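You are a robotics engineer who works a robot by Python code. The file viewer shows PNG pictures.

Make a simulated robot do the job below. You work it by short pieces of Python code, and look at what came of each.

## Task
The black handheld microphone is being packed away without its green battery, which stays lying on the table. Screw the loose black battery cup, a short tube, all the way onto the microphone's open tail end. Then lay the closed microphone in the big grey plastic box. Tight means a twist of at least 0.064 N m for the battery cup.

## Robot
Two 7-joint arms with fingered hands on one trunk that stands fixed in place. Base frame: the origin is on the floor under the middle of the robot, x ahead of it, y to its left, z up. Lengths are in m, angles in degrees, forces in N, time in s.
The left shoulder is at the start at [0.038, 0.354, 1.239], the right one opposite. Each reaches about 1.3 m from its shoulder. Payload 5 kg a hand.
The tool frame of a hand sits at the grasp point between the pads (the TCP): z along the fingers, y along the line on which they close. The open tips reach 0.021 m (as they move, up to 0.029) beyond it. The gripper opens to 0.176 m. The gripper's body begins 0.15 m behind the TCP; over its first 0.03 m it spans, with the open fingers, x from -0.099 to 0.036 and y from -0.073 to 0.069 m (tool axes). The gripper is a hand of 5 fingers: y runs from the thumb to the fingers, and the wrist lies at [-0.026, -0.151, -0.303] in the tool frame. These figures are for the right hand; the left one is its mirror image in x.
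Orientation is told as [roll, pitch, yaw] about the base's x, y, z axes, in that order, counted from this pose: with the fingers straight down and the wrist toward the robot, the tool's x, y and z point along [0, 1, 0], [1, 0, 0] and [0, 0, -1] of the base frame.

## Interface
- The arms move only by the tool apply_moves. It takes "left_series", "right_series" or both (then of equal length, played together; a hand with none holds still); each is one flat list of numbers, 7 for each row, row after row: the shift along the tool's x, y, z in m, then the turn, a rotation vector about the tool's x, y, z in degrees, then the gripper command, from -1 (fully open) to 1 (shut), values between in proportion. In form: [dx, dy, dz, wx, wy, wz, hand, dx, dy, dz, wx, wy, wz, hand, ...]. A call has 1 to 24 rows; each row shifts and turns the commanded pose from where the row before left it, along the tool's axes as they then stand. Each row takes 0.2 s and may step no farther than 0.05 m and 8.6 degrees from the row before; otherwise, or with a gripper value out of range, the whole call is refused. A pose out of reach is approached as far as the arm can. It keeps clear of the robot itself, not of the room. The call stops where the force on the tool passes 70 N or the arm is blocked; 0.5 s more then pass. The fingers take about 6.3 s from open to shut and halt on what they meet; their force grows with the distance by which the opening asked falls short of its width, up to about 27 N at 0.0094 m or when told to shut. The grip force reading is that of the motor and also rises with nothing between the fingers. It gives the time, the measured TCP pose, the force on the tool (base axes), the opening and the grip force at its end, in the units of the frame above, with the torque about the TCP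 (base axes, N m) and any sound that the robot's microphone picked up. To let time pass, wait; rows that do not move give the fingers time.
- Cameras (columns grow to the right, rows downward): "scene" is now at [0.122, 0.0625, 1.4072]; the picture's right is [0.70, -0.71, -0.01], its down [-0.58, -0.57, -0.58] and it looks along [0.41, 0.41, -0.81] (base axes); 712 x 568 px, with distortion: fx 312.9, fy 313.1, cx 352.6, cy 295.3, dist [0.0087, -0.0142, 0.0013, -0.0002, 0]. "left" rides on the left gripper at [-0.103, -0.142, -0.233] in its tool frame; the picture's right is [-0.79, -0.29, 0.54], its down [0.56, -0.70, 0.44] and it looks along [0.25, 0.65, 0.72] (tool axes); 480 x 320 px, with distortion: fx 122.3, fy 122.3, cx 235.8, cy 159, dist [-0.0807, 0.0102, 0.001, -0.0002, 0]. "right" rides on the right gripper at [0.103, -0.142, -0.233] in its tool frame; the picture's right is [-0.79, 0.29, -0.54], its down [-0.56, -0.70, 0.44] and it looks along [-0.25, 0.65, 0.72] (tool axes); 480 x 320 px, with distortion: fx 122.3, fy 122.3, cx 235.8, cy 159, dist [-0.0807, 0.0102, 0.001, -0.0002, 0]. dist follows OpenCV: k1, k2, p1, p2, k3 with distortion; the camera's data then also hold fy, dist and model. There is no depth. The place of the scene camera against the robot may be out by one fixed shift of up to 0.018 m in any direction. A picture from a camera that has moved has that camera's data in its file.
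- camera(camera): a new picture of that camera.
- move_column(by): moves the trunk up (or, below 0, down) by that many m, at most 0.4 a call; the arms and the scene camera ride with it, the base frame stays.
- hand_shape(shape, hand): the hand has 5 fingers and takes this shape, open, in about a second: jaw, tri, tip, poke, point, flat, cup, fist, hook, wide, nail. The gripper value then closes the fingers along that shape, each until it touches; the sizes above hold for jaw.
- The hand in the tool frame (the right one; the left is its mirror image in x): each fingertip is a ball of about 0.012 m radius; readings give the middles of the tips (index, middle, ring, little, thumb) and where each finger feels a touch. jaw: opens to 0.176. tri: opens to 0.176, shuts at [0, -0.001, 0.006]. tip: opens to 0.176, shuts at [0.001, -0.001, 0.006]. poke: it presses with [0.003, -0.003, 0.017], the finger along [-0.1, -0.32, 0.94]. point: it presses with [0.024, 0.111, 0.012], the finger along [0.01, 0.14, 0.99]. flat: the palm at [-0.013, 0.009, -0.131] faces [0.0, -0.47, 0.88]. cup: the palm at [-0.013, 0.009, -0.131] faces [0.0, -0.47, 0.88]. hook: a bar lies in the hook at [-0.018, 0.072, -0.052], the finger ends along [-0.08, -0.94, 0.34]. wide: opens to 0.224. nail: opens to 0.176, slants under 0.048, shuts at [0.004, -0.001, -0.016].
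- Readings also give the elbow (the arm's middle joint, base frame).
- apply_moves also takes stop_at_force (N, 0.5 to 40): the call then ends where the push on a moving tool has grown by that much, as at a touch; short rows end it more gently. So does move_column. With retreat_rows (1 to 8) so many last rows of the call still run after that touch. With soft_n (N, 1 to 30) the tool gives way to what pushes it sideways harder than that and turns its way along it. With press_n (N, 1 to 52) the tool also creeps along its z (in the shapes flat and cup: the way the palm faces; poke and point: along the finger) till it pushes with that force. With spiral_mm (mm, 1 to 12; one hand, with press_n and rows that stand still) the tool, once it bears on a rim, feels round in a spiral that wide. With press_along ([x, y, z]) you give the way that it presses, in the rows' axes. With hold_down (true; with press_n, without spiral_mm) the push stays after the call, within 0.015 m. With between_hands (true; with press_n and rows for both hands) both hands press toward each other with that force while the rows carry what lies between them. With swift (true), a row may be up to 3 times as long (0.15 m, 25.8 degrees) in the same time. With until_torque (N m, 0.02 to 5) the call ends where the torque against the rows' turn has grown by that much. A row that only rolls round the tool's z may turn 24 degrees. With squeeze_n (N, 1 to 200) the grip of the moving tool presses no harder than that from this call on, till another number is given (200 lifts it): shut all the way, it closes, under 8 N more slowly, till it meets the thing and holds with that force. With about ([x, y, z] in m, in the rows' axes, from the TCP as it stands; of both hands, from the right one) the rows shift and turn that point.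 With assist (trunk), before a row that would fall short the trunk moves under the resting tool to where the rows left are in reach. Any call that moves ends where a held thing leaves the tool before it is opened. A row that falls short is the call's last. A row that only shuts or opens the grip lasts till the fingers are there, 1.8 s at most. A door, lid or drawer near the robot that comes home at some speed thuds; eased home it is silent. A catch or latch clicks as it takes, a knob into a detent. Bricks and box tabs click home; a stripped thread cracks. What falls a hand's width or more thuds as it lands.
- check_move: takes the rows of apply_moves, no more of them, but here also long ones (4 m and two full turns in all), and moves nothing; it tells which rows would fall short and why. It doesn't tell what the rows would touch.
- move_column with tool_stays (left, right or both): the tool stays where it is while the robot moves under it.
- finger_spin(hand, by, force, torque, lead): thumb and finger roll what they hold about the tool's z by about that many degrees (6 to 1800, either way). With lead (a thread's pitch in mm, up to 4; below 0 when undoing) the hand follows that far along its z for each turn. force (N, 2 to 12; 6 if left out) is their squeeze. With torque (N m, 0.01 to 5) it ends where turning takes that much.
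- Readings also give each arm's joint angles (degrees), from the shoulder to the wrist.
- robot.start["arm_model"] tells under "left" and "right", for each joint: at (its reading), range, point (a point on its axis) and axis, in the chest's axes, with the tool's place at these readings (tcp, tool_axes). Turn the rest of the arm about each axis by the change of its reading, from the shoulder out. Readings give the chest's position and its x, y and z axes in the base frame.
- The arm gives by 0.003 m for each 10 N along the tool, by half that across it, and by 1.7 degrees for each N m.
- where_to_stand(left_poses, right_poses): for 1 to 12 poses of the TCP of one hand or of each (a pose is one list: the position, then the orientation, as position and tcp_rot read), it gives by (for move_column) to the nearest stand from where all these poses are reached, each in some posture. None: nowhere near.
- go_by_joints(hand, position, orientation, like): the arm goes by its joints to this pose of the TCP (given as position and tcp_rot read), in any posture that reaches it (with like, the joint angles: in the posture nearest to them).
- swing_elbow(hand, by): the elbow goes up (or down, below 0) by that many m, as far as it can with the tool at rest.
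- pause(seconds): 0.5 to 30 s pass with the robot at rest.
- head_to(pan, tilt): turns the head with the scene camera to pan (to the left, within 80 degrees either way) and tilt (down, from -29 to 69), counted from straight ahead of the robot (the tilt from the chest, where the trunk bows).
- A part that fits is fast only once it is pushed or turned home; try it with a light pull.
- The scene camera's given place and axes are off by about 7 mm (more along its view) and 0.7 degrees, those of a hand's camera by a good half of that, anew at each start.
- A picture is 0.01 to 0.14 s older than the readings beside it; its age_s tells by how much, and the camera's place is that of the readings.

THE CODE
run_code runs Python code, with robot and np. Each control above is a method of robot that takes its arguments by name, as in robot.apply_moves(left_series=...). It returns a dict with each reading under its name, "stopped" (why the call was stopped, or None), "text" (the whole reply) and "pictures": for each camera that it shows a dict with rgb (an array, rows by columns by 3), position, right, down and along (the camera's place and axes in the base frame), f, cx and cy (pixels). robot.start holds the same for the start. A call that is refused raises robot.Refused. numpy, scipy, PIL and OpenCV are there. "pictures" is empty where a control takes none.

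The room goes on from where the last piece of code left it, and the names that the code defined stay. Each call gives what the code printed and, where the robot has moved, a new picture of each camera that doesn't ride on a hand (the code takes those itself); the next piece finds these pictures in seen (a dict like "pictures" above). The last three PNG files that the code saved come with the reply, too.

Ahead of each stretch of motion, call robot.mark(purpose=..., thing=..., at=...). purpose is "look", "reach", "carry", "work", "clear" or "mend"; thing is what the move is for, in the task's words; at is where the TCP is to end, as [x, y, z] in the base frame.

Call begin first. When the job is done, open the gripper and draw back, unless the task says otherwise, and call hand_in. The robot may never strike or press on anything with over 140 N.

Request:
begin()

```text
The code runs in /workdir/runs/start0.
t: 0.0
left_position: [0.5906, 0.6171, 1.0059]
left_tcp_rot: [0.0, 0.0, 0.2]
left_wrist_force: [0.3, 0.0, 0.0]
left_torque: [0.0, 0.03, 0.02]
left_width: 0.1753
left_finger_force: 0.2
left_shape: jaw
left_fingertips: [[-0.0106, 0.0998, 0.0069], [0.0188, 0.1001, 0.0071], [0.0479, 0.1004, 0.0002], [0.075, 0.0982, -0.032], [0.0002, -0.1007, 0.0041]]
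left_joint angles: [8.6, 65.9, 22.4, 128.2, 66.1, -92.5, 26.3]
left_elbow: [0.0868, 0.8156, 1.0529]
right_position: [0.653, 0.1111, 0.9386]
right_tcp_rot: [0.0, 0.0, 0.0]
right_wrist_force: [0.8, 0.2, 0.1]
right_torque: [0.02, 0.01, 0.01]
right_width: 0.1757
right_finger_force: 0.1
right_shape: jaw
right_fingertips: [[0.0111, 0.0998, 0.0059], [-0.0193, 0.0995, 0.0068], [-0.048, 0.1007, 0.0001], [-0.0752, 0.098, -0.0323], [0.0, -0.1002, 0.0037]]
right_joint angles: [74.1, 2.8, -70.6, 107.7, 34.1, -112.8, 82.0]
right_elbow: [0.5111, -0.345, 1.0771]
trunk travel left (down, up): [-0.398, 0.403]
chest position: [0.0351, -0.0004, 1.2392]
chest axes: [[0.9963, 0.0, -0.0855], [0.0, 1.0, -0.0002], [0.0855, 0.0002, 0.9963]]
head pan, tilt: [44.6, 53.9]
at 0 s; pictures: scene
```

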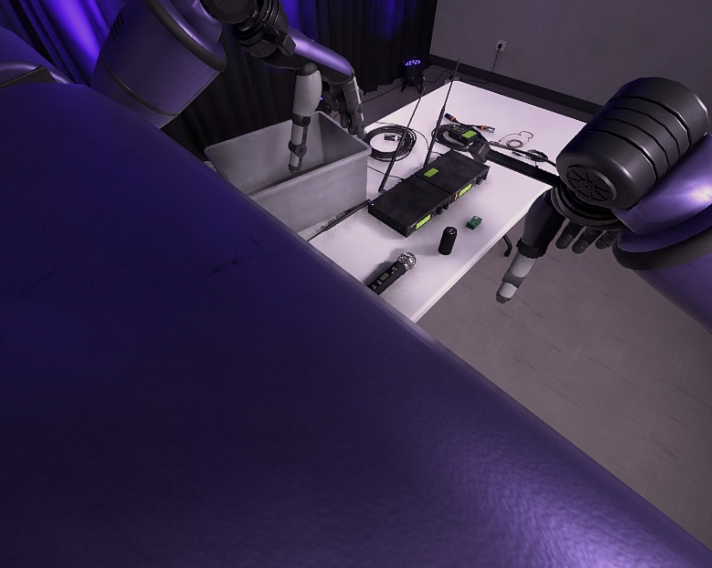

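```python
import numpy as np, cv2, json
from PIL import Image
print({k:(v if k not in('pictures','text','arm_model') else '...') for k,v in robot.start.items()})
print(robot.start['arm_model'])
def save(p,name,scale=2,crop=None):
    im=p['rgb']
    if crop: 
        x0,y0,x1,y1=crop; im=im[y0:y1,x0:x1]
    im=cv2.resize(np.ascontiguousarray(im),None,fx=scale,fy=scale,interpolation=cv2.INTER_CUBIC)
    Image.fromarray(im).save(name)
S0=robot.camera(camera='scene')['pictures']['scene']
L0=robot.camera(camera='left')['pictures']['left']
R0=robot.camera(camera='right')['pictures']['right']
print({k:v for k,v in S0.items() if k!='rgb'})
print({k:v for k,v in L0.items() if k!='rgb'})
save(S0,'s.png',4,(290,60,600,330)); save(L0,'l.png',3); save(R0,'r.png',3)
```

```text
{'stopped': None, 'text': '...', 't': 0.0, 'left_position': [0.5906, 0.6171, 1.0059], 'left_tcp_rot': [0.0, 0.0, 0.2], 'left_wrist_force': [0.3, 0.0, 0.0], 'left_torque': [0.0, 0.03, 0.02], 'left_width': 0.1753, 'left_finger_force': 0.2, 'left_shape': 'jaw', 'left_fingertips': [[-0.0106, 0.0998, 0.0069], [0.0188, 0.1001, 0.0071], [0.0479, 0.1004, 0.0002], [0.075, 0.0982, -0.032], [0.0002, -0.1007, 0.0041]], 'left_joint angles': [8.6, 65.9, 22.4, 128.2, 66.1, -92.5, 26.3], 'left_elbow': [0.0868, 0.8156, 1.0529], 'right_position': [0.653, 0.1111, 0.9386], 'right_tcp_rot': [0.0, 0.0, 0.0], 'right_wrist_force': [0.8, 0.2, 0.1], 'right_torque': [0.02, 0.01, 0.01], 'right_width': 0.1757, 'right_finger_force': 0.1, 'right_shape': 'jaw', 'right_fingertips': [[0.0111, 0.0998, 0.0059], [-0.0193, 0.0995, 0.0068], [-0.048, 0.1007, 0.0001], [-0.0752, 0.098, -0.0323], [0.0, -0.1002, 0.0037]], 'right_joint angles': [74.1, 2.8, -70.6, 107.7, 34.1, -112.8, 82.0], 'right_elbow': [0.5111, -0.345, 1.0771], 'trunk travel left (down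, up)': [-0.398, 0.403], 'chest position': [0.0351, -0.0004, 1.2392], 'chest axes': [[0.9963, 0.0, -0.0855], [0.0, 1.0, -0.0002], [0.0855, 0.0002, 0.9963]], 'head pan, tilt': [44.6, 53.9], 'pictures': '...', 'arm_model': '...'}
{'left': {'at': [8.58, 65.87, 22.38, 128.2, 66.05, -92.51, 26.35], 'range': [[-66.0, 170.0], [-23.0, 147.0], [-147.0, 147.0], [2.0, 144.0], [-164.0, 164.0], [-115.0, 115.0], [-172.0, 172.0]], 'point': [[0.0023, 0.2682, -0.0005], [0.0023, 0.3539, -0.0005], [0.0123, 0.4906, -0.0609], [0.067, 0.8153, -0.1836], [0.1815, 0.78, -0.0901], [0.3792, 0.6414, 0.1096], [0.4164, 0.6416, 0.0691]], 'axis': [[0.0, -1.0, -0.0002], [0.9866, 0.0, 0.1632], [-0.0667, -0.9127, 0.4031], [0.5134, -0.3779, -0.7705], [-0.6311, 0.4423, -0.6373], [-0.3232, -0.8968, -0.3023], [-0.6769, -0.0042, 0.7361]], 'slides': [False, False, False, False, False, False, False], 'tcp': [0.5589, 0.6164, -0.1769], 'tool_axes': [[-0.0039, 1.0, 0.0021], [0.9952, 0.0037, 0.0976], [0.0976, 0.0025, -0.9952]]}, 'right': {'at': [74.12, 2.79, -70.61, 107.66, 34.12, -112.83, 82.0], 'range': [[-66.0, 170.0], [-23.0, 147.0], [-147.0, 147.0], [2.0, 144.0], [-164.0, 164.0], [-115.0, 115.0], [-172.0, 172.0]], 'point': [[0.0023, -0.2686, -0.0006], [0.0023, -0.3543, -0.0006], [0.1468, -0.3616, -0.0395], [0.4886, -0.344, -0.1189], [0.499, -0.2006, -0.0695], [0.4463, 0.0853, 0.0474], [0.4836, 0.0853, 0.007]], 'axis': [[0.0, -1.0, -0.0002], [-0.2598, 0.0001, -0.9657], [0.9645, -0.0486, -0.2595], [0.2295, -0.3318, 0.915], [-0.1682, 0.9124, 0.3731], [0.7277, -0.1404, 0.6714], [0.6781, 0.0003, -0.735]], 'slides': [False, False, False, False, False, False, False], 'tcp': [0.6264, 0.1117, -0.2388], 'tool_axes': [[0.0007, 1.0, 0.001], [0.9951, -0.0008, 0.0993], [0.0993, 0.001, -0.9951]]}}
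{'position': array([0.122 , 0.0625, 1.4072]), 'right': array([ 0.7022, -0.7119, -0.0099]), 'down': array([-0.5837, -0.5676, -0.5806]), 'along': array([ 0.4077,  0.4134, -0.8142]), 'f': 312.9, 'cx': 352.6, 'cy': 295.3, 'fy': 313.1, 'dist': array([ 0.0087, -0.0142,  0.0013, -0.0002,  0.    ]), 'model': 'radial', 'age_s': 0.042}
{'position': array([0.4516, 0.5125, 1.2389]), 'right': array([-0.2865, -0.791 , -0.5407]), 'down': array([-0.7052,  0.556 , -0.4399]), 'along': array([ 0.6486,  0.2553, -0.7171]), 'f': 122.3, 'cx': 235.8, 'cy': 159.0, 'fy': 122.3, 'dist': array([-0.0807,  0.0102,  0.001 , -0.0002,  0.    ]), 'model': 'radial', 'age_s': 0.027}
at 0 s; pictures: s.png, l.png, r.png
```

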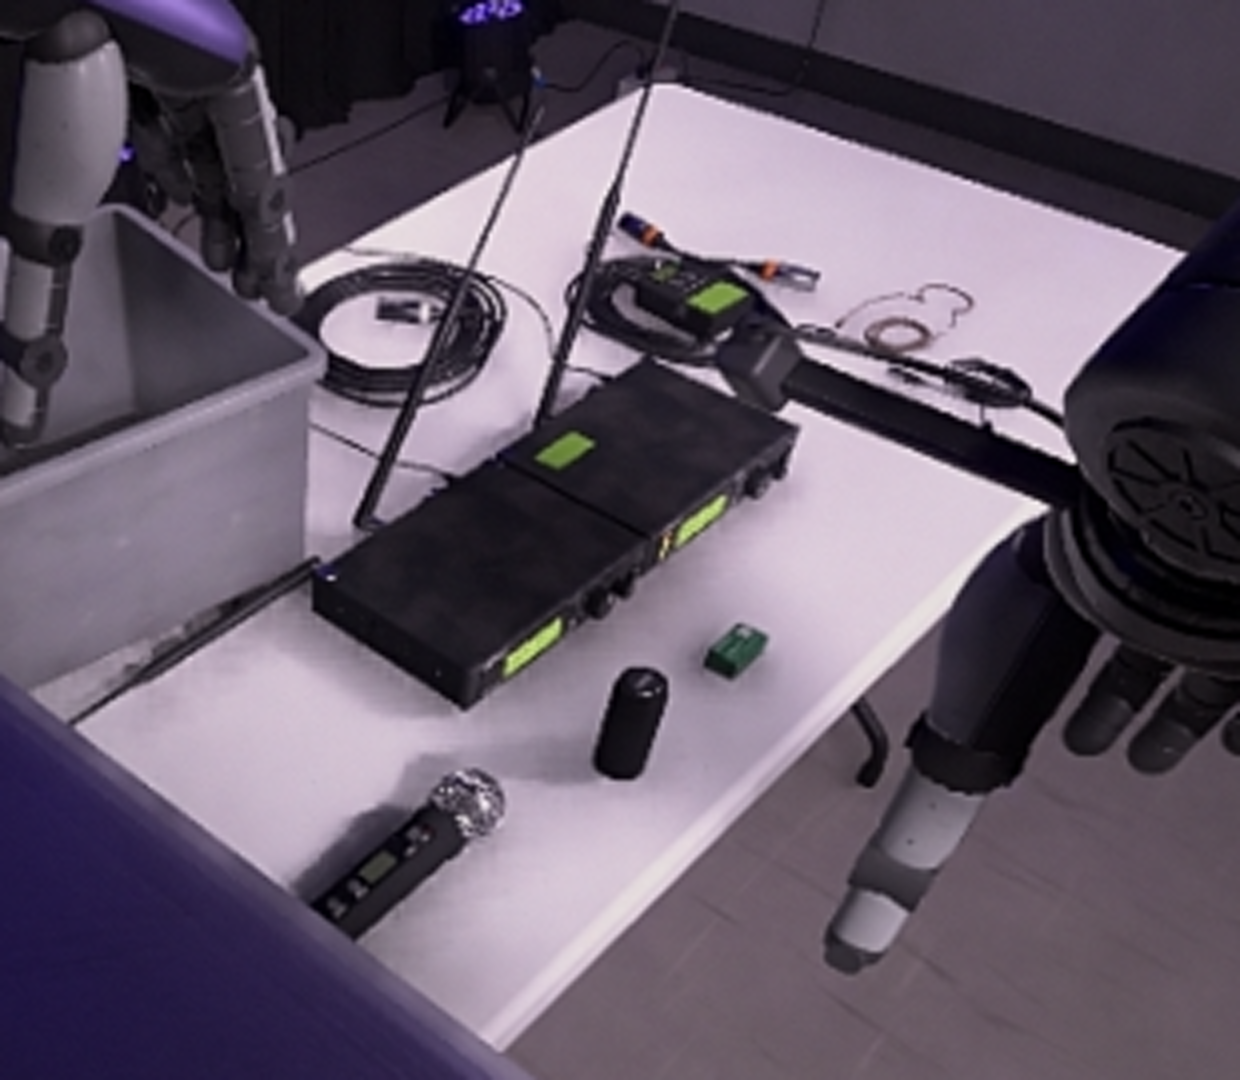

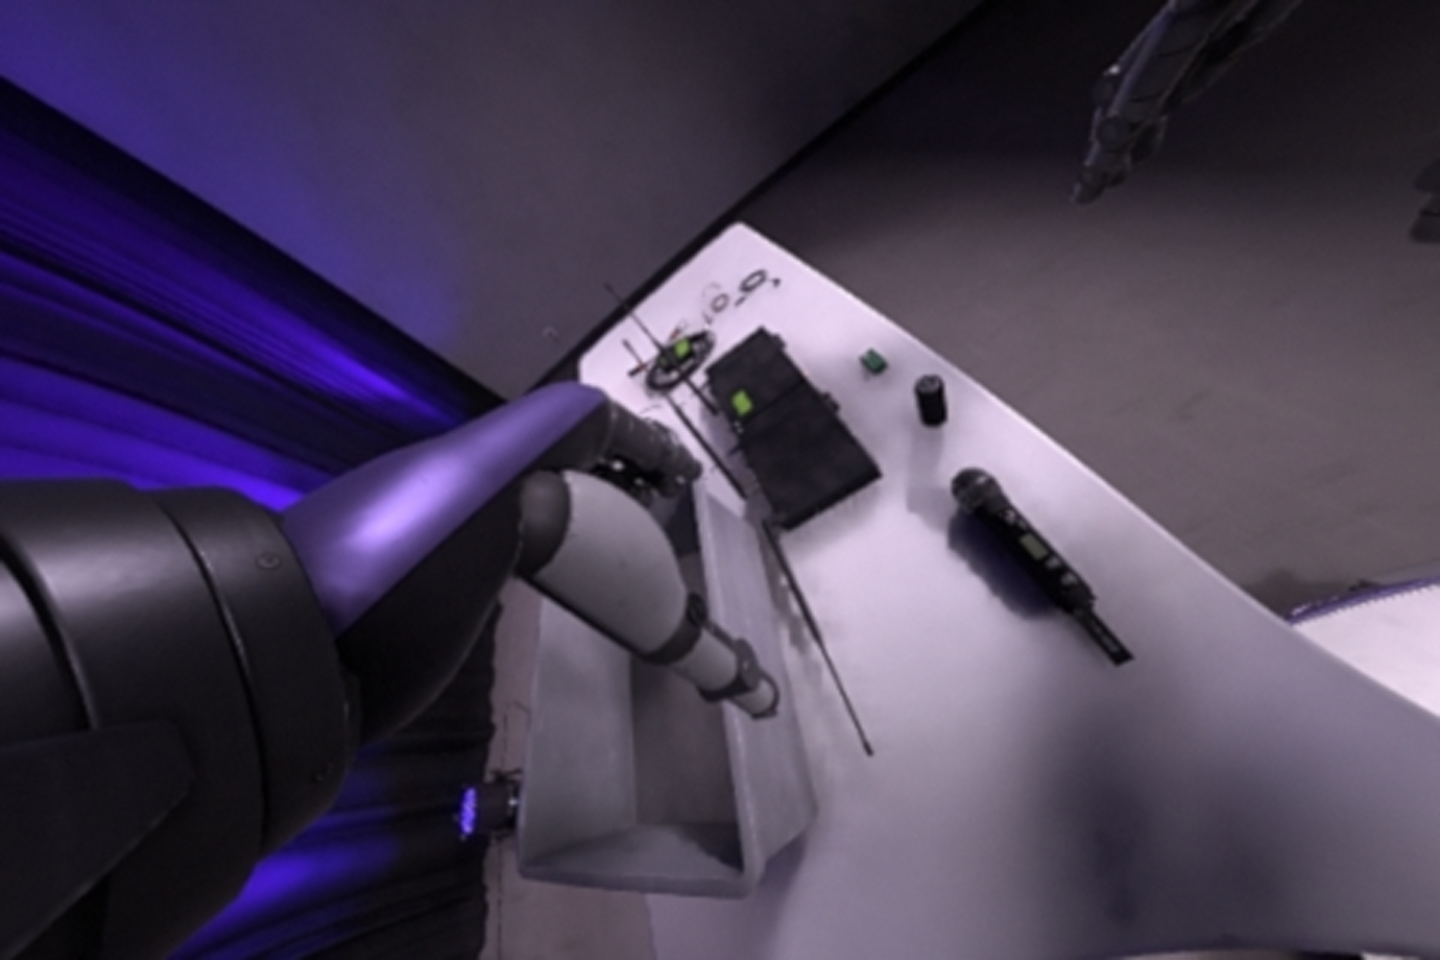

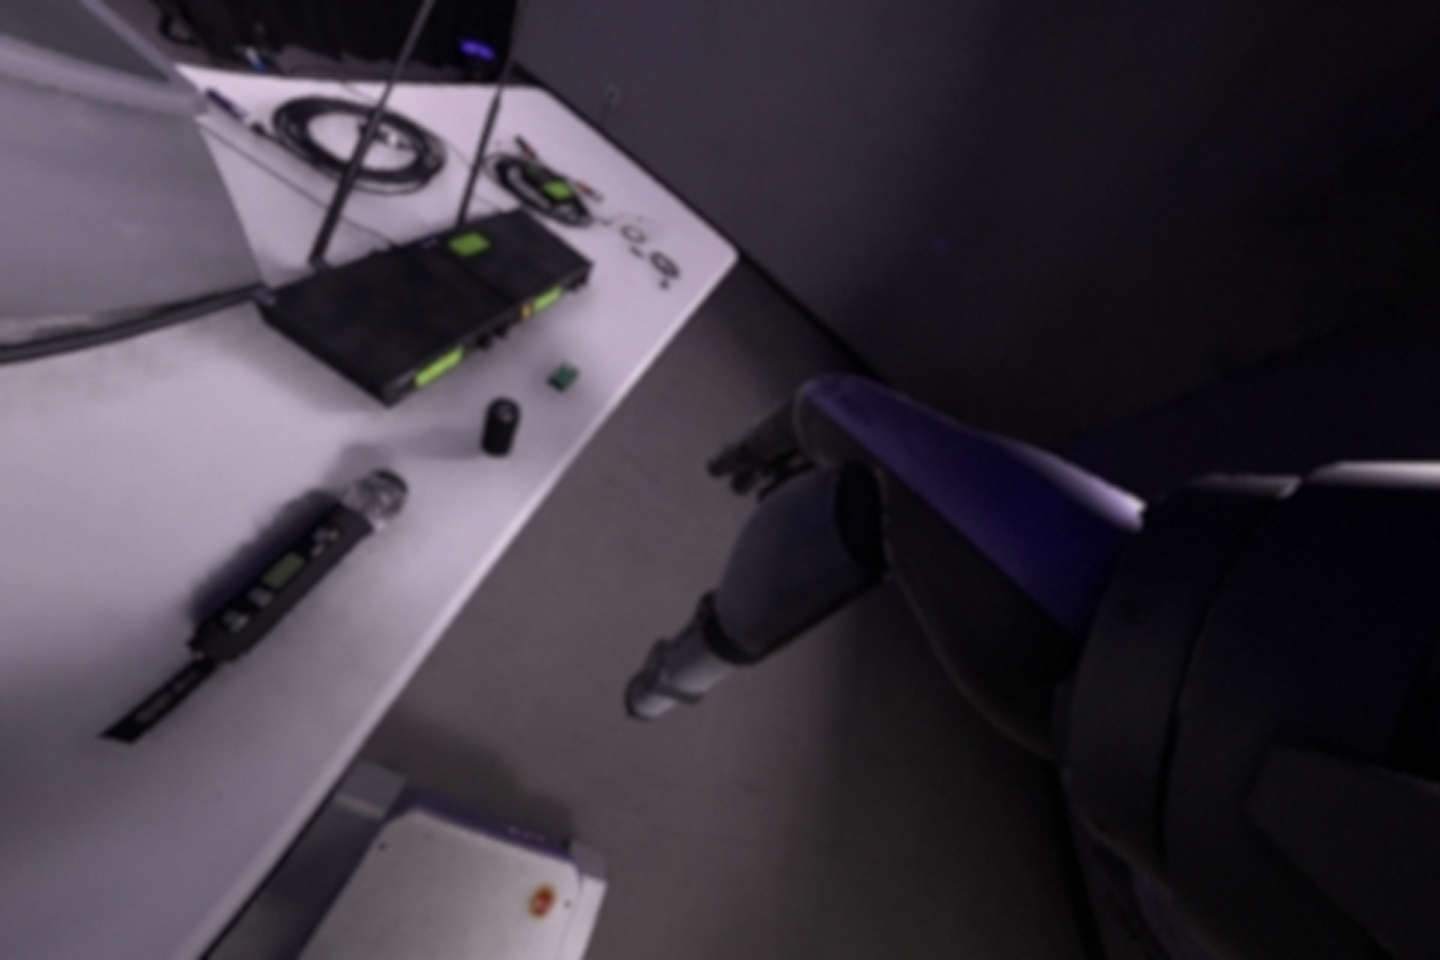

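```python
def K(p): return np.array([[p['f'],0,p['cx']],[0,p.get('fy',p['f']),p['cy']],[0,0,1.]])
def Rm(p): return np.stack([p['right'],p['down'],p['along']],1)
def ray(p,u,v):
    x=cv2.undistortPointsIter(np.array([[[u,v]]],float),K(p),np.array(p['dist'],float),None,None,(3,100,1e-9))[0,0]
    d=Rm(p)@np.array([x[0],x[1],1.]); return np.array(p['position'],float),d/np.linalg.norm(d)
def proj(p,P):
    P=np.atleast_2d(np.array(P,float)); q=(P-p['position'])@Rm(p)
    return cv2.projectPoints(q,np.zeros(3),np.zeros(3),K(p),np.array(p['dist'],float))[0][:,0]
def tri(obs):
    A=np.zeros((3,3));b=np.zeros(3);rs=[ray(*o) for o in obs]
    for o,d in rs:
        M=np.eye(3)-np.outer(d,d);A+=M;b+=M@o
    P=np.linalg.solve(A,b)
    return P.round(4),[round(float(np.linalg.norm(np.cross(P-o,d))),4) for o,d in rs]
def onz(p,u,v,z):
    o,d=ray(p,u,v); return (o+d*(z-o[2])/d[2]).round(4)
def crop(p,name,box,scale=8,gamma=0.6,grid=10,pts=None):
    x0,y0,x1,y1=box
    im=p['rgb'][y0:y1,x0:x1].astype(np.float32)/255
    im=(np.clip(cv2.resize(im,None,fx=scale,fy=scale,interpolation=cv2.INTER_CUBIC),0,1)**gamma*255).astype(np.uint8).copy()
    if grid:
        for x in range((x0//grid+1)*grid,x1,grid):
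            X=int((x-x0+.5)*scale); cv2.line(im,(X,0),(X,8),(255,255,0),1); cv2.putText(im,str(x),(X-12,22),0,0.4,(255,255,0),1)
        for y in range((y0//grid+1)*grid,y1,grid):
            Y=int((y-y0+.5)*scale); cv2.line(im,(0,Y),(8,Y),(255,255,0),1); cv2.putText(im,str(y),(10,Y+4),0,0.4,(255,255,0),1)
    if pts is not None:
        for u,v in proj(p,pts):
            cv2.circle(im,(int((u-x0+.5)*scale),int((v-y0+.5)*scale)),2,(255,0,0),-1)
    Image.fromarray(im).save(name)
crop(S0,'s.png',(360,205,490,305),10)
crop(L0,'l.png',(280,110,400,230),9)
crop(R0,'r.png',(25,110,205,260),7)
```

```text
at 0 s; pictures: s.png, l.png, r.png
```

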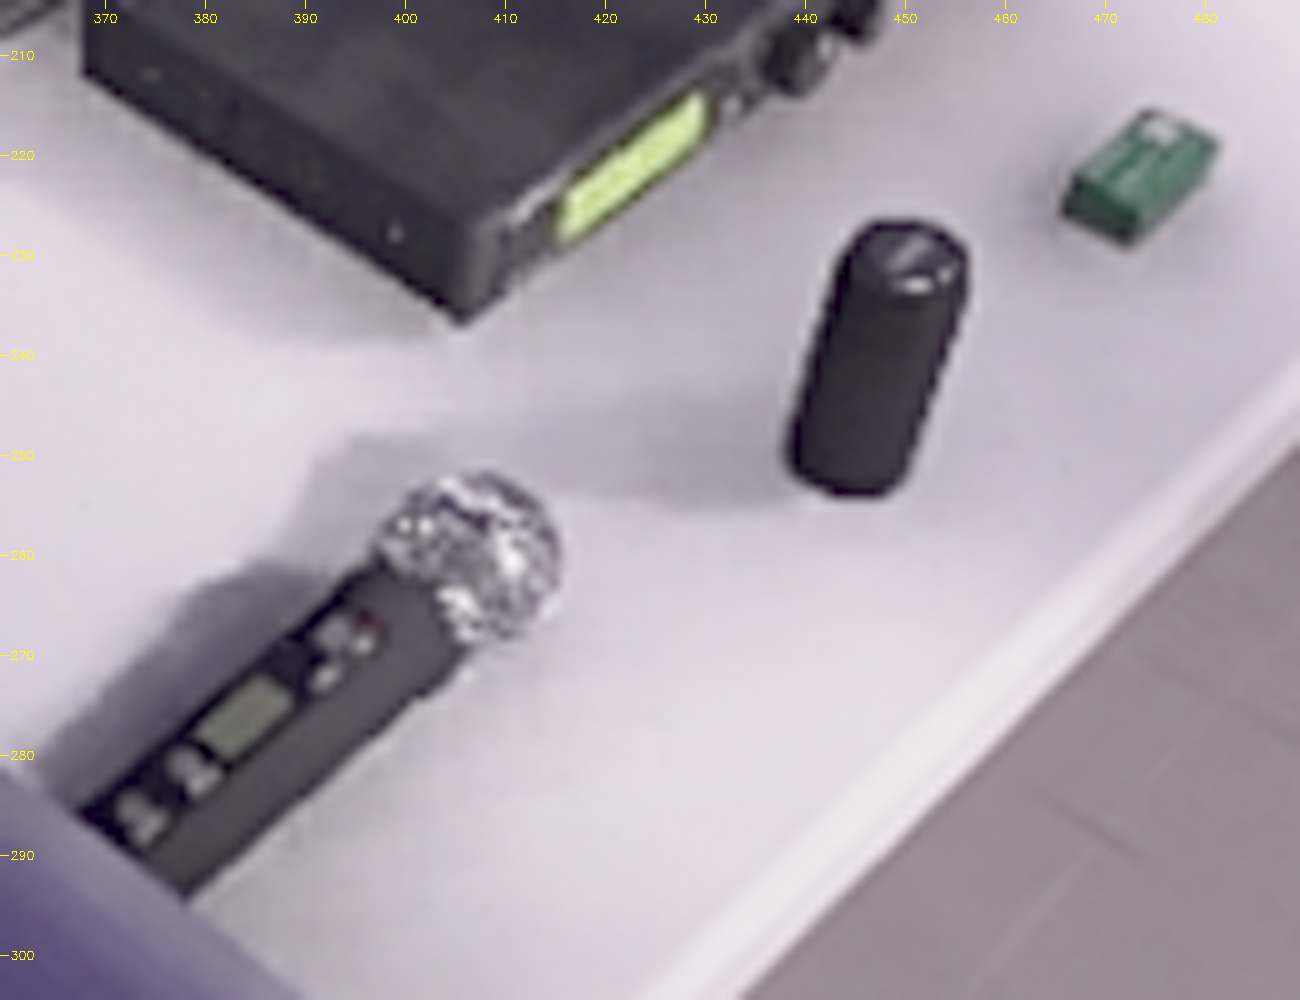

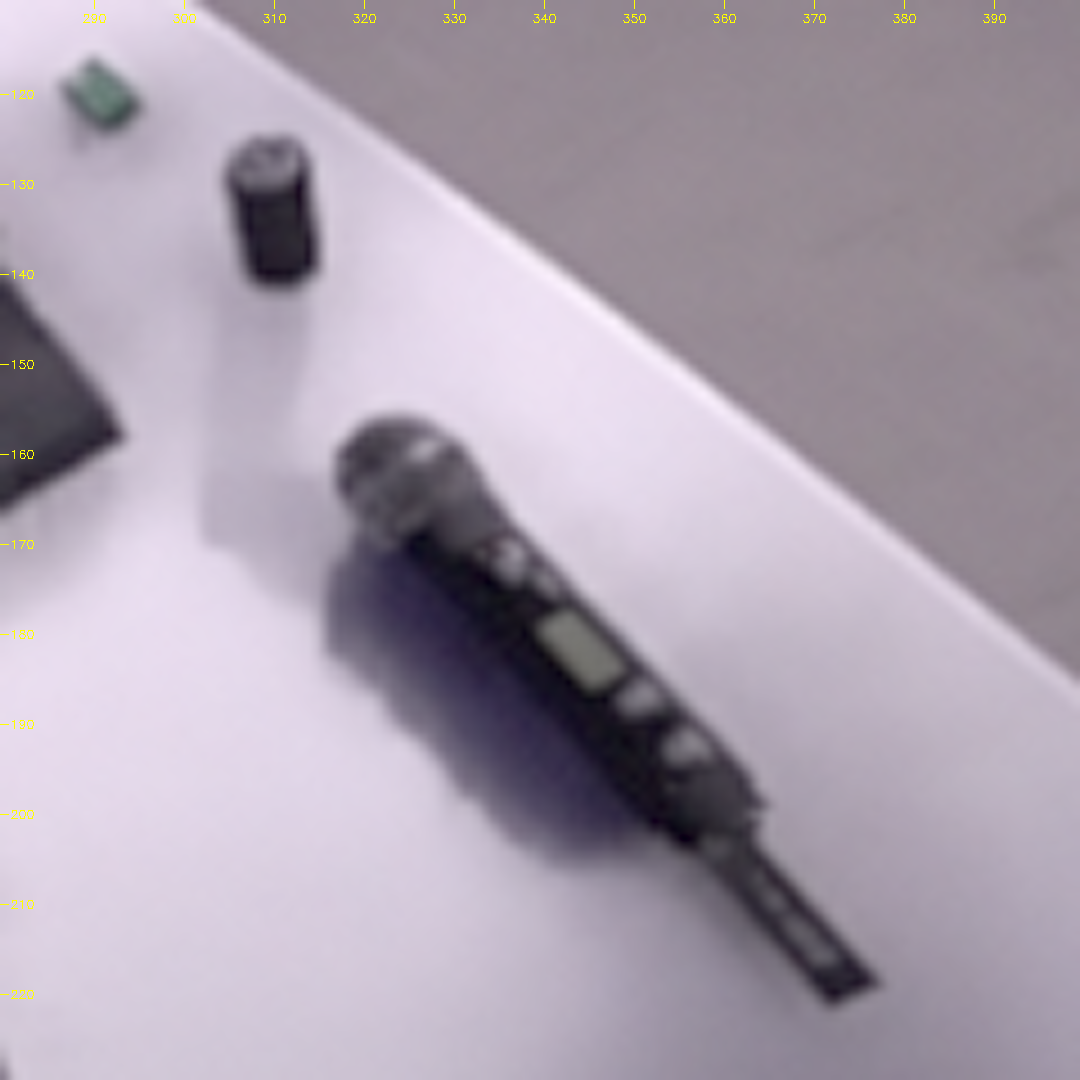

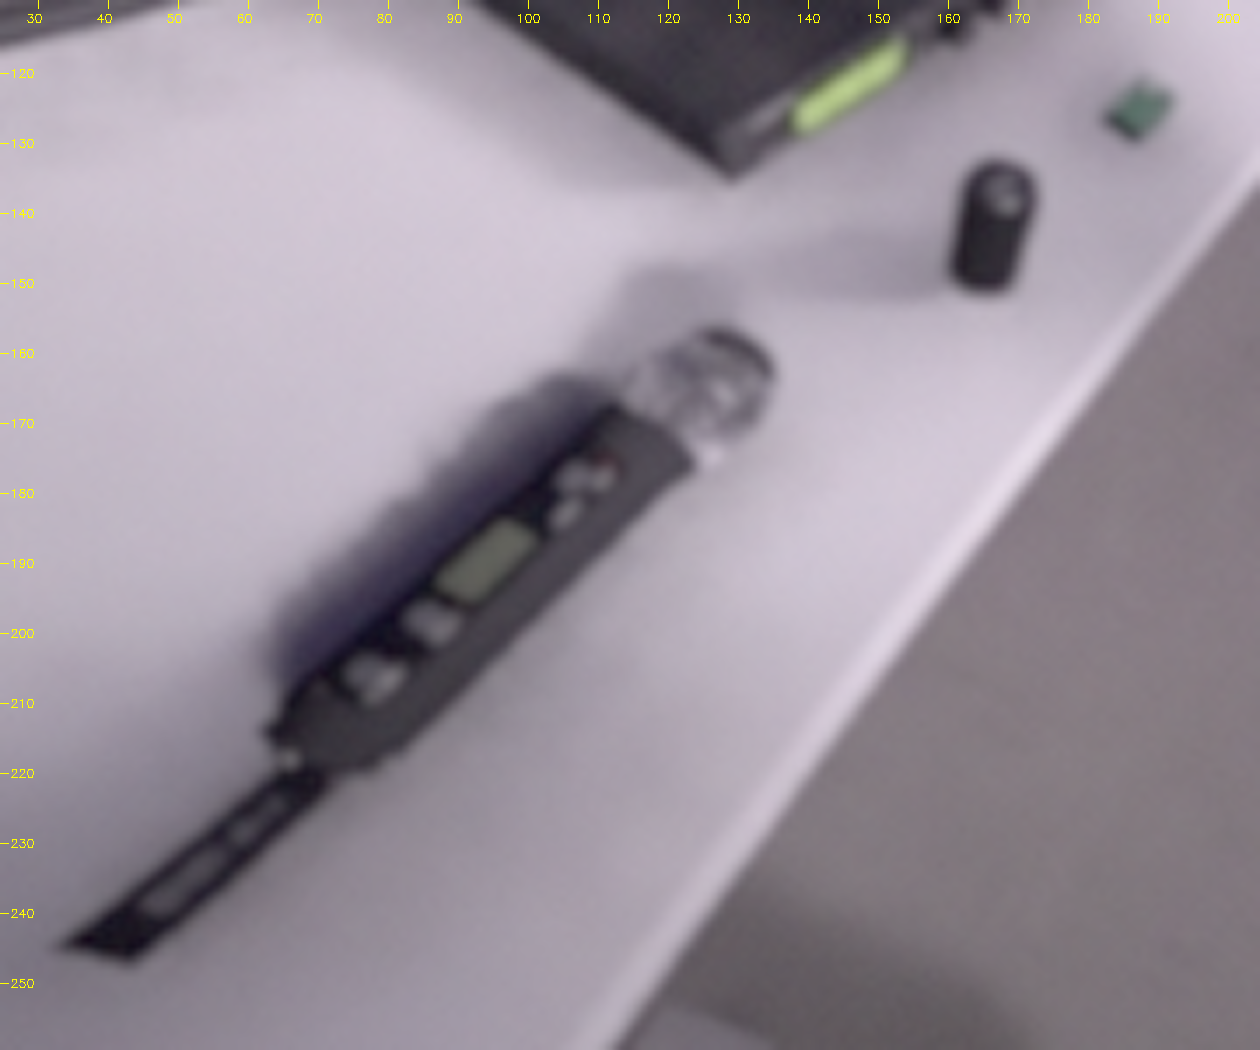

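```python
def S(X,Y): return (S0,360+X/10-.5,205+Y/10-.5)
def L(X,Y): return (L0,280+X/9-.5,110+Y/9-.5)
def R(X,Y): return (R0,25+X/7-.5,110+Y/7-.5)
F={'batt':[S(1142,178),L(101,95),R(1139,110)],
'rxcorner':[S(462,325),L(125,437),R(732,182)],
'display':[S(243,717),L(581,650),R(487,561)],
'btn1':[S(196,771),L(640,697),R(432,621)],
'btn2':[S(140,817),L(686,745),R(372,677)],
'head':[S(472,560),L(405,480),R(710,390)],
'cuptop':[S(908,265),L(268,165),R(1001,190)],
'cupbot':[S(847,455),L(281,258),R(984,268)],
'tail':[L(855,992),R(97,952)],
'neck':[L(720,838),R(305,755)]}
for k,o in F.items():
    print(k,tri(o), tri(o[-2:]))
```

```text
batt (array([0.9116, 0.3324, 0.7367]), [0.0097, 0.0032, 0.0067]) (array([0.9044, 0.3357, 0.739 ]), [0.001, 0.001])
rxcorner (array([0.7183, 0.4438, 0.738 ]), [0.0066, 0.0024, 0.0047]) (array([0.7155, 0.4464, 0.7389]), [0.0015, 0.0015])
display (array([0.5356, 0.3735, 0.7733]), [0.0059, 0.0027, 0.0042]) (array([0.5337, 0.3761, 0.7732]), [0.0017, 0.0017])
btn1 (array([0.5137, 0.3705, 0.7741]), [0.006, 0.0027, 0.0044]) (array([0.5119, 0.3733, 0.7749]), [0.0018, 0.0018])
btn2 (array([0.4942, 0.3707, 0.7734]), [0.0051, 0.0025, 0.0044]) (array([0.4927, 0.3731, 0.775 ]), [0.0023, 0.0023])
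head (array([0.626 , 0.371 , 0.7595]), [0.0083, 0.0047, 0.0043]) (array([0.624 , 0.3739, 0.7547]), [0.001, 0.001])
cuptop (array([0.7573, 0.3319, 0.8053]), [0.0082, 0.0027, 0.0058]) (array([0.7534, 0.3349, 0.8054]), [0.0015, 0.0015])
cupbot (array([0.7585, 0.332 , 0.731 ]), [0.0077, 0.0023, 0.0058]) (array([0.7545, 0.3351, 0.7326]), [0.0018, 0.0018])
tail (array([0.415 , 0.377 , 0.7422]), [0.0019, 0.0019]) (array([0.415 , 0.377 , 0.7422]), [0.0019, 0.0019])
neck (array([0.467 , 0.3784, 0.7513]), [0.002, 0.002]) (array([0.467 , 0.3784, 0.7513]), [0.002, 0.002])
at 0 s; pictures: none, as the robot has not moved
```

```python
crop(S0,'s.png',(190,50,470,260),5)
crop(L0,'l.png',(160,85,310,310),5)
crop(R0,'r.png',(0,0,200,140),6)
```

```text
at 0 s; pictures: s.png, l.png, r.png
```

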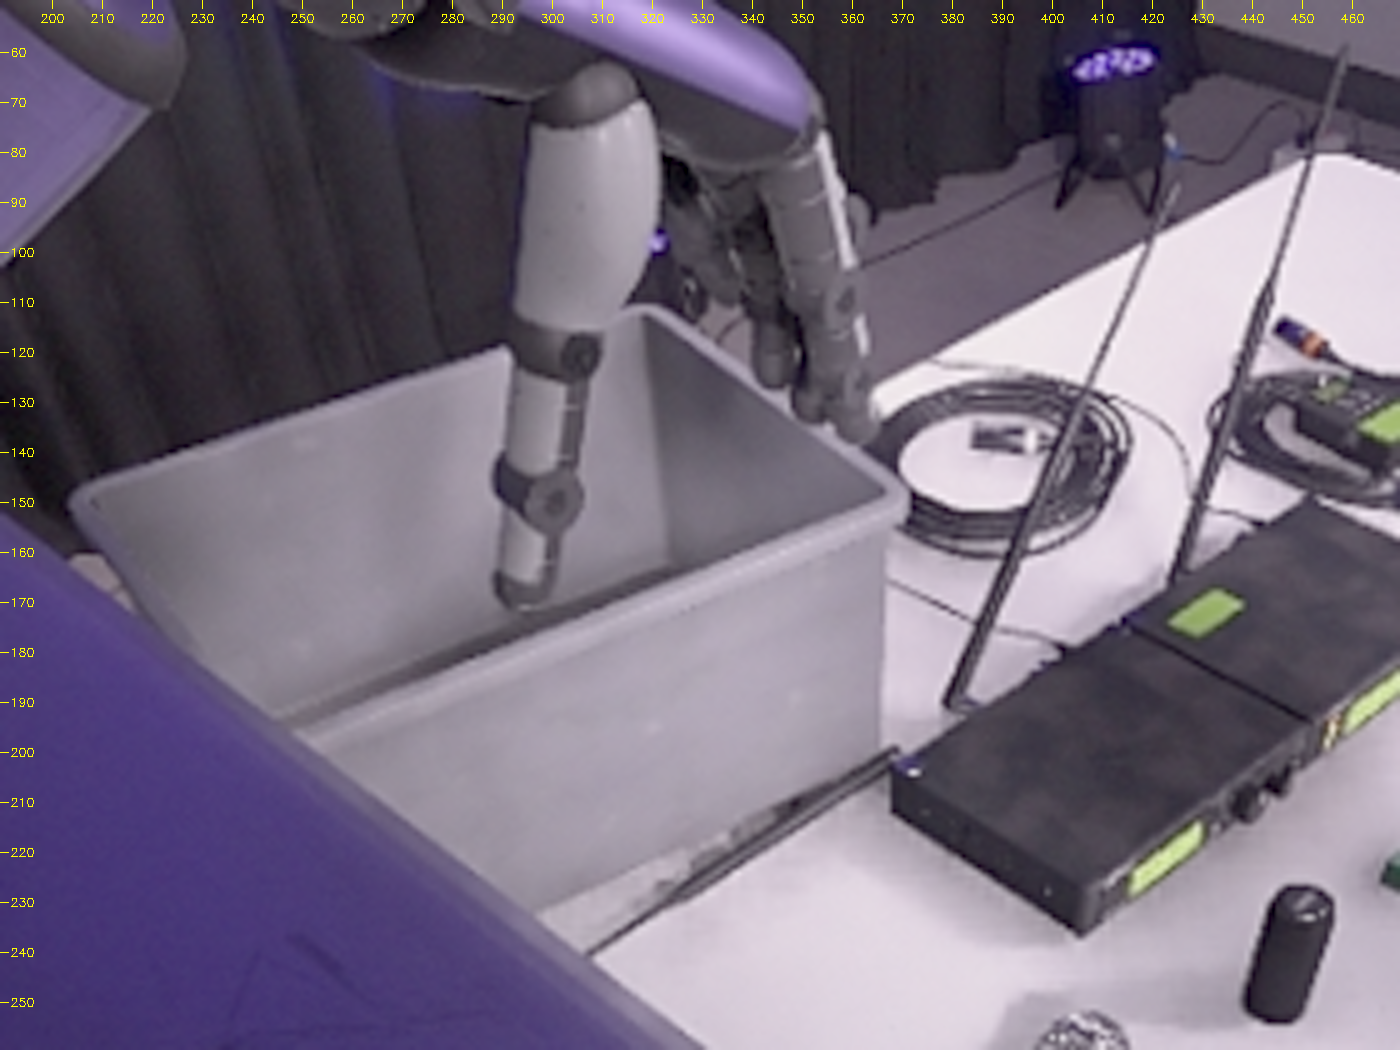

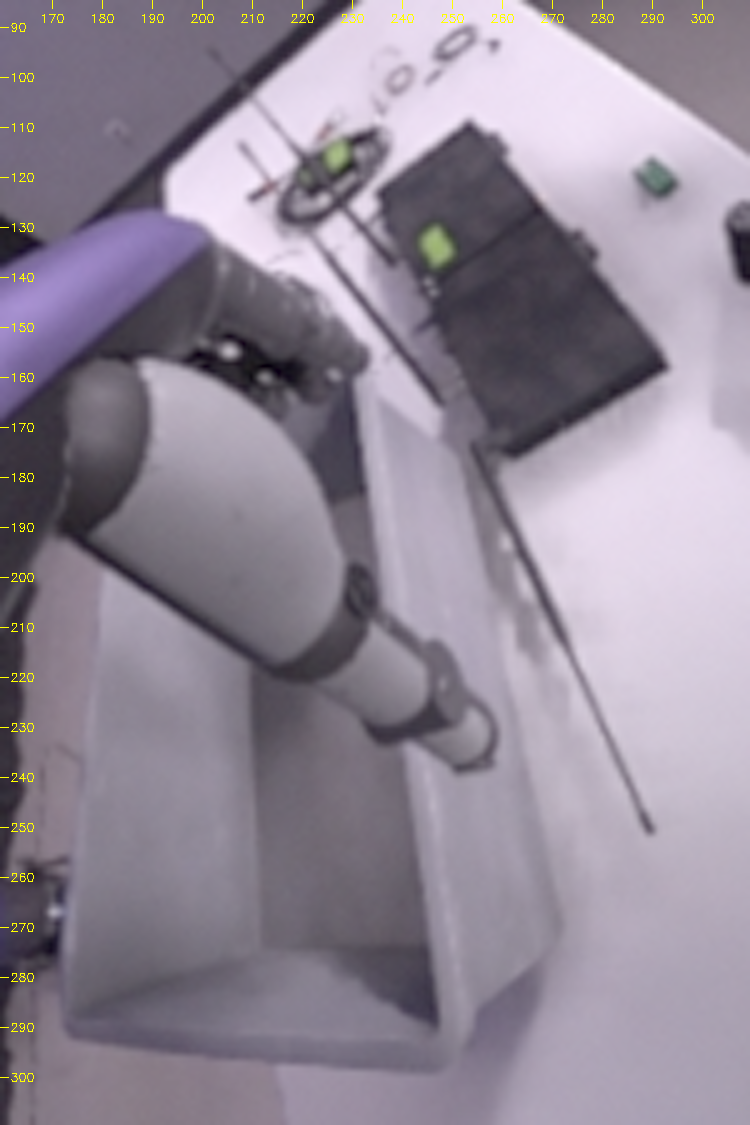

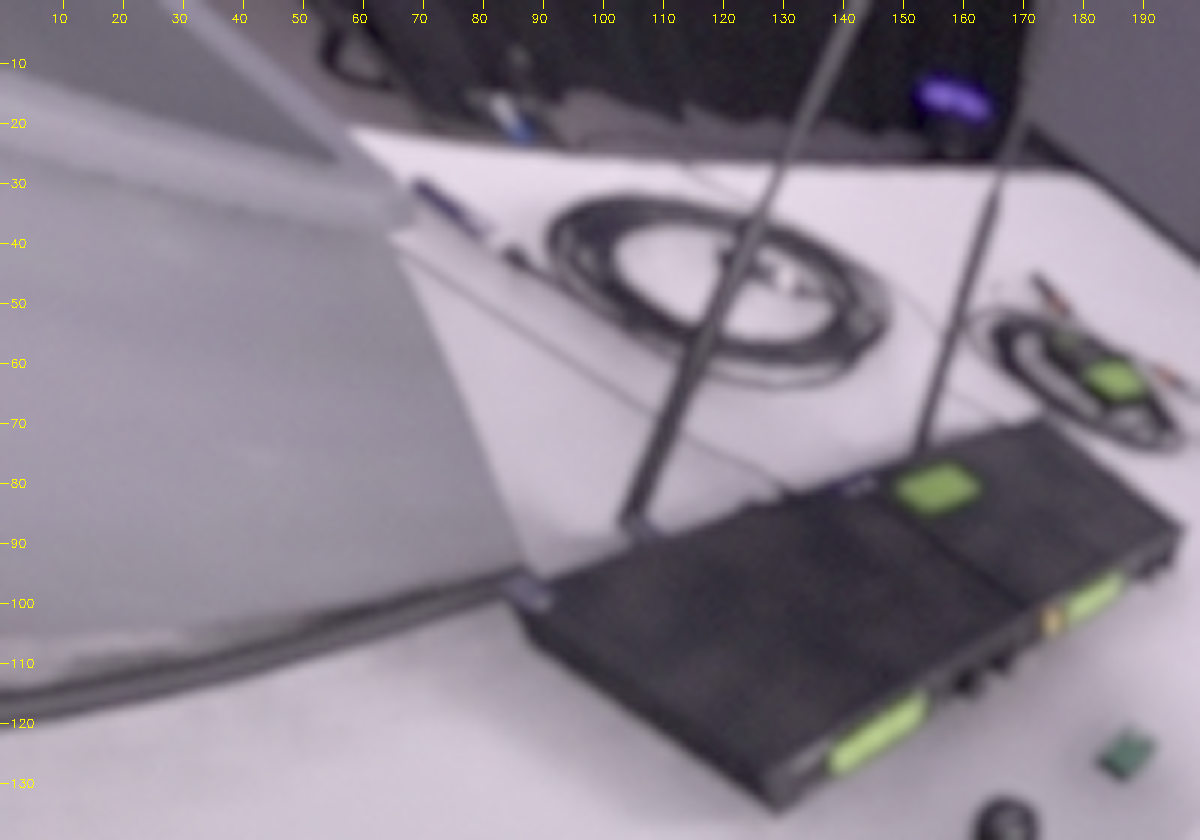

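```python
def S2(X,Y): return (S0,190+X/5-.5,50+Y/5-.5)
def L2(X,Y): return (L0,160+X/5-.5,85+Y/5-.5)
def R2(X,Y): return (R0,X/6-.5,Y/6-.5)
F.update({'label':[S2(1206,612),L2(437,246),R2(938,488)],
'ant2base':[S2(952,703),L2(443,402),R2(632,522)],
'ant3base':[S2(1177,585),L2(392,263),R2(921,450)],
'ant1base':[S2(897,750),L2(473,443),R2(520,577)],
'boxfr':[S2(897,492),R2(395,200)],
'boxbl':[S2(80,495),L2(68,1026)],
'rxfar':[S2(1308,492),L2(376,192),R2(1045,418)],
'pack':[(S0,290+718/4-.5,60+297/4-.5),L2(337,154),R2(1113,379)],
})
for k,o in F.items(): print(k,tri(o))
zr=tri(F['boxfr'])[0][2]
for z in (zr,):
  print('rim',onz(*S2(897,492),z),onz(*S2(80,495),z),onz(*S2(645,310),z),onz(*L2(68,1026),z),onz(*L2(447,1055),z),onz(*L2(362,385),z))
print('bottom',onz(*S2(878,760),.735),onz(*S2(540,912),.735),onz(*S2(668,565),.738),onz(*L2(560,935),.735),onz(*L2(260,947),.738))
print('ant tip',[onz(*L2(650,832),z) for z in (.76,.8,.85)])
print('ant mid',tri([S2(685,897),L2(566,645)]))
print('table edge',[onz(*S(X,Y),.735) for X,Y in [(700,1000),(1300,400)]])
```

```text
batt (array([0.9116, 0.3324, 0.7367]), [0.0097, 0.0032, 0.0067])
rxcorner (array([0.7183, 0.4438, 0.738 ]), [0.0066, 0.0024, 0.0047])
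display (array([0.5356, 0.3735, 0.7733]), [0.0059, 0.0027, 0.0042])
btn1 (array([0.5137, 0.3705, 0.7741]), [0.006, 0.0027, 0.0044])
btn2 (array([0.4942, 0.3707, 0.7734]), [0.0051, 0.0025, 0.0044])
head (array([0.626 , 0.371 , 0.7595]), [0.0083, 0.0047, 0.0043])
cuptop (array([0.7573, 0.3319, 0.8053]), [0.0082, 0.0027, 0.0058])
cupbot (array([0.7585, 0.332 , 0.731 ]), [0.0077, 0.0023, 0.0058])
tail (array([0.415 , 0.377 , 0.7422]), [0.0019, 0.0019])
neck (array([0.467 , 0.3784, 0.7513]), [0.002, 0.002])
label (array([0.9824, 0.5568, 0.7773]), [0.0085, 0.0039, 0.0047])
ant2base (array([0.8124, 0.6331, 0.7575]), [0.0066, 0.0051, 0.0016])
ant3base (array([1.0417, 0.6187, 0.7466]), [0.0075, 0.0035, 0.0045])
ant1base (array([0.743 , 0.6204, 0.7648]), [0.0074, 0.0042, 0.0068])
boxfr (array([0.7631, 0.6364, 0.9197]), [0.0043, 0.0043])
boxbl (array([0.4412, 0.9831, 0.9197]), [0.0001, 0.0001])
rxfar (array([1.1524, 0.5895, 0.7739]), [0.0119, 0.0069, 0.005])
pack (array([1.3141, 0.6159, 0.7602]), [0.0127, 0.0043, 0.0089])
rim [0.7699 0.6423 0.9197] [0.4412 0.9834 0.9197] [0.8184 0.9141 0.9197] [0.4413 0.9829 0.9197] [0.3898 0.7168 0.9197] [0.7413 0.6439 0.9197]
bottom [0.7629 0.645  0.735 ] [0.5112 0.6949 0.735 ] [0.8176 0.9141 0.738 ] [0.3979 0.7246 0.735 ] [0.4499 0.985  0.738 ]
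ant tip [array([0.434, 0.632, 0.76 ]), array([0.4355, 0.622 , 0.8   ]), array([0.4373, 0.6095, 0.85  ])]
ant mid (array([0.5633, 0.6265, 0.7554]), [0.0065, 0.0065])
table edge [array([0.5761, 0.2414, 0.735 ]), array([0.8734, 0.2428, 0.735 ])]
at 0 s; pictures: none, as the robot has not moved
```

```python
from scipy.spatial.transform import Rotation as Rot, Slerp
RB=np.array([[0,1,0],[1,0,0],[0,0,-1.]]).T
def Rrpy(r): return Rot.from_euler('xyz',r,degrees=True).as_matrix()@RB
def rpy(R): return Rot.from_matrix(R@RB.T).as_euler('xyz',degrees=True)
st=dict(robot.start)
def pose(h,s=None):
    s=s or st; return np.array(s[h+'_position'],float),Rrpy(s[h+'_tcp_rot'])
def gw(w): return float(np.clip(1-2*w/0.176,-1,1))
def seg(p0,R0_,p1,R1,n,ease=True):
    sl=Slerp([0,1],Rot.from_matrix([R0_,R1])); out=[]
    for i in range(1,n+1):
        t=i/n
        if ease: t=0.5*t+0.5*(3*t*t-2*t**3)
        out.append((np.array(p0)+(np.array(p1)-p0)*t,sl(min(t,1)).as_matrix()))
    return out
def rows(p,R_,path,g):
    out=[]
    for i,(q,Q) in enumerate(path):
        d=R_.T@(q-p); w=Rot.from_matrix(R_.T@Q).as_rotvec(degrees=True)
        out+=[*map(float,d),*map(float,w),float(g[i] if hasattr(g,'__len__') else g)]
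        p,R_=q,Q
    return out
def show(r,hs=('left','right')):
    global st
    st={**st,**r}
    print('t',r.get('t'),'stopped',r.get('stopped'))
    for k,v in r.items():
        if k in('text','pictures','t','stopped'): continue
        if (k.startswith('left') and 'left' not in hs) or (k.startswith('right') and 'right' not in hs): continue
        print(' ',k,v)
def Rhold(az):  # left hand, tail up; az = azimuth of tool z
    z=np.array([np.cos(np.radians(az)),np.sin(np.radians(az)),0]);x=np.array([0,0,-1.]);return np.stack([x,np.cross(z,x),z],1)
pl,Rl=pose('left');pr,Rr=pose('right')
wl=[(np.array([.527,.375,.86]),Rrpy([0,0,-90])),(np.array([.527,.375,.76]),Rrpy([0,0,-90])),(np.array([.527,.375,.86]),Rrpy([0,0,-90])),(np.array([.51,.29,.95]),Rhold(-80)),(np.array([.51,.29,.95]),Rhold(-80))]
wr=[(np.array([.755,.335,.89]),Rrpy([0,0,70])),(np.array([.755,.335,.795]),Rrpy([0,0,70])),(np.array([.755,.335,.95]),Rrpy([0,0,70])),(np.array([.51,.29,1.14]),Rrpy([0,0,70])),(np.array([.51,.29,1.06]),Rrpy([0,0,70]))]
print(robot.check_move(left_series=rows(pl,Rl,wl,0))['text'])
print(robot.check_move(right_series=rows(pr,Rr,wr,0))['text'])
print(robot.where_to_stand(left_poses=[[*p,*rpy(R_)] for p,R_ in wl],right_poses=[[*p,*rpy(R_)] for p,R_ in wr])['text'])
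```

```text
every row is in reach
left fingertips at the last pose, as now bent (base frame): [[0.609, 0.302, 0.961], [0.609, 0.301, 0.931], [0.609, 0.308, 0.902], [0.6, 0.339, 0.875], [0.411, 0.269, 0.95]]
every row is in reach
right fingertips at the last pose, as now bent (base frame): [[0.533, 0.388, 1.055], [0.561, 0.378, 1.054], [0.589, 0.369, 1.061], [0.613, 0.357, 1.093], [0.474, 0.196, 1.057]]
by: -0.1
at 0 s; pictures: scene
```

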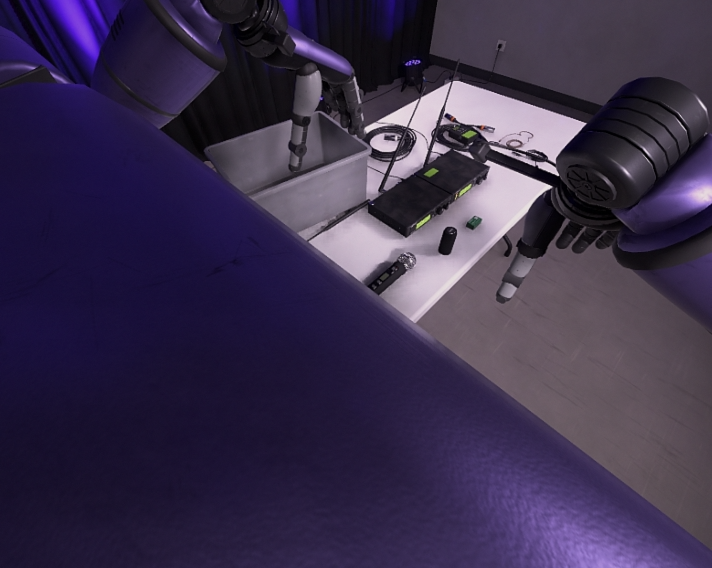

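```python
from scipy.optimize import least_squares
AM=robot.start['arm_model']
def fk(h,q,s=None):
    s=s or st; m=AM[h]; T=np.eye(4); pts=[]
    for i in range(7):
        a=np.array(m['axis'][i]);p=np.array(m['point'][i]); pts.append(T[:3,:3]@p+T[:3,3])
        Q=Rot.from_rotvec(a/np.linalg.norm(a)*np.radians(q[i]-m['at'][i])).as_matrix()
        U=np.eye(4);U[:3,:3]=Q;U[:3,3]=p-Q@p;T=T@U
    C=np.array(s['chest axes']).T;c=np.array(s['chest position'])
    return c+C@(T[:3,:3]@m['tcp']+T[:3,3]),C@T[:3,:3]@np.array(m['tool_axes']).T,[c+C@p for p in pts]
def ik(h,p,R_,q0):
    rg=np.array(AM[h]['range'])
    def f(q):
        a,b,_=fk(h,q);return np.r_[(a-p)*100,Rot.from_matrix(R_.T@b).as_rotvec()*30,(q-q0)*0.002]
    s=least_squares(f,np.clip(q0,rg[:,0]+.1,rg[:,1]-.1),bounds=(rg[:,0],rg[:,1]));return s.x,np.abs(s.fun[:6]).max()
for h,w in(('left',wl+[(np.array([.59,.79,1.0]),Rrpy([0,0,-101])),(np.array([.59,.79,.765]),Rrpy([0,0,-101]))]),('right',wr)):
    q=np.array(st[h+'_joint angles'])
    for p,R_ in w:
        q,e=ik(h,p,R_,q);print(h,p,q.round(0),round(e,3),'elbow',fk(h,q)[2][3].round(2),'wrist',fk(h,q)[2][5].round(2))
# average several stills for lower grain
def avg(cam,n=6):
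    ps=[robot.camera(camera=cam)['pictures'][cam] for _ in range(n)]
    p=dict(ps[-1]);p['rgb']=np.mean([q['rgb'].astype(np.float32) for q in ps],0);return p
S0=avg('scene');L0=avg('left');R0=avg('right')
def tips(h,s=None):
    s=s or st;p,R_=pose(h,s);return p+np.array(s[h+'_fingertips'])@R_.T
st0=dict(st)
crop(S0,'s.png',(270,100,640,320),4,pts=np.r_[tips('left'),tips('right')])
crop(L0,'l.png',(180,40,400,260),5,pts=np.r_[tips('left'),tips('right')])
crop(R0,'r.png',(150,110,310,260),6,pts=tips('right'))
```

```text
left [0.527 0.375 0.86 ] [  25.   43.   -6.  119.   88. -103.  -46.] 0.001 elbow [0.2  0.69 0.91] wrist [0.55 0.53 1.16]
left [0.527 0.375 0.76 ] [ 17.  42.  -8. 116.  82. -97. -55.] 0.0 elbow [0.16 0.68 0.88] wrist [0.55 0.53 1.06]
left [0.527 0.375 0.86 ] [  25.   43.   -7.  119.   89. -103.  -46.] 0.0 elbow [0.2  0.69 0.91] wrist [0.55 0.53 1.16]
left [0.51 0.29 0.95] [-13.   2.  30. 131.  90. -69.  28.] 0.001 elbow [-0.08  0.39  0.75] wrist [0.31 0.56 0.92]
left [0.51 0.29 0.95] [-13.   2.  30. 131.  90. -69.  28.] 0.0 elbow [-0.08  0.39  0.75] wrist [0.31 0.56 0.92]
left [0.59 0.79 1.  ] [  70.   72.  -46.   67.  113. -115.  -97.] 0.005 elbow [0.21 0.82 1.19] wrist [0.64 0.93 1.3 ]
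left [0.59  0.79  0.765] [  53.   70.  -51.   63.  113.  -98. -111.] 0.0 elbow [0.2  0.81 1.12] wrist [0.64 0.93 1.07]
right [0.755 0.335 0.89 ] [ 74. -15. -60.  57.  59. -69.  -9.] 0.001 elbow [ 0.49 -0.2   1.09] wrist [0.73 0.18 1.19]
right [0.755 0.335 0.795] [ 68. -15. -63.  54.  57. -63. -12.] 0.0 elbow [ 0.47 -0.2   1.05] wrist [0.73 0.18 1.1 ]
right [0.755 0.335 0.95 ] [ 77. -15. -59.  58.  60. -73.  -8.] 0.0 elbow [ 0.5  -0.19  1.12] wrist [0.73 0.18 1.25]
right [0.51 0.29 1.14] [ 83. -11. -55.  96.  63. -95.  24.] 0.0 elbow [ 0.52 -0.23  1.16] wrist [0.48 0.14 1.44]
right [0.51 0.29 1.06] [ 77.  -9. -60. 100.  59. -91.  24.] 0.0 elbow [ 0.51 -0.25  1.11] wrist [0.48 0.14 1.36]
at 0 s; pictures: s.png, l.png, r.png
```

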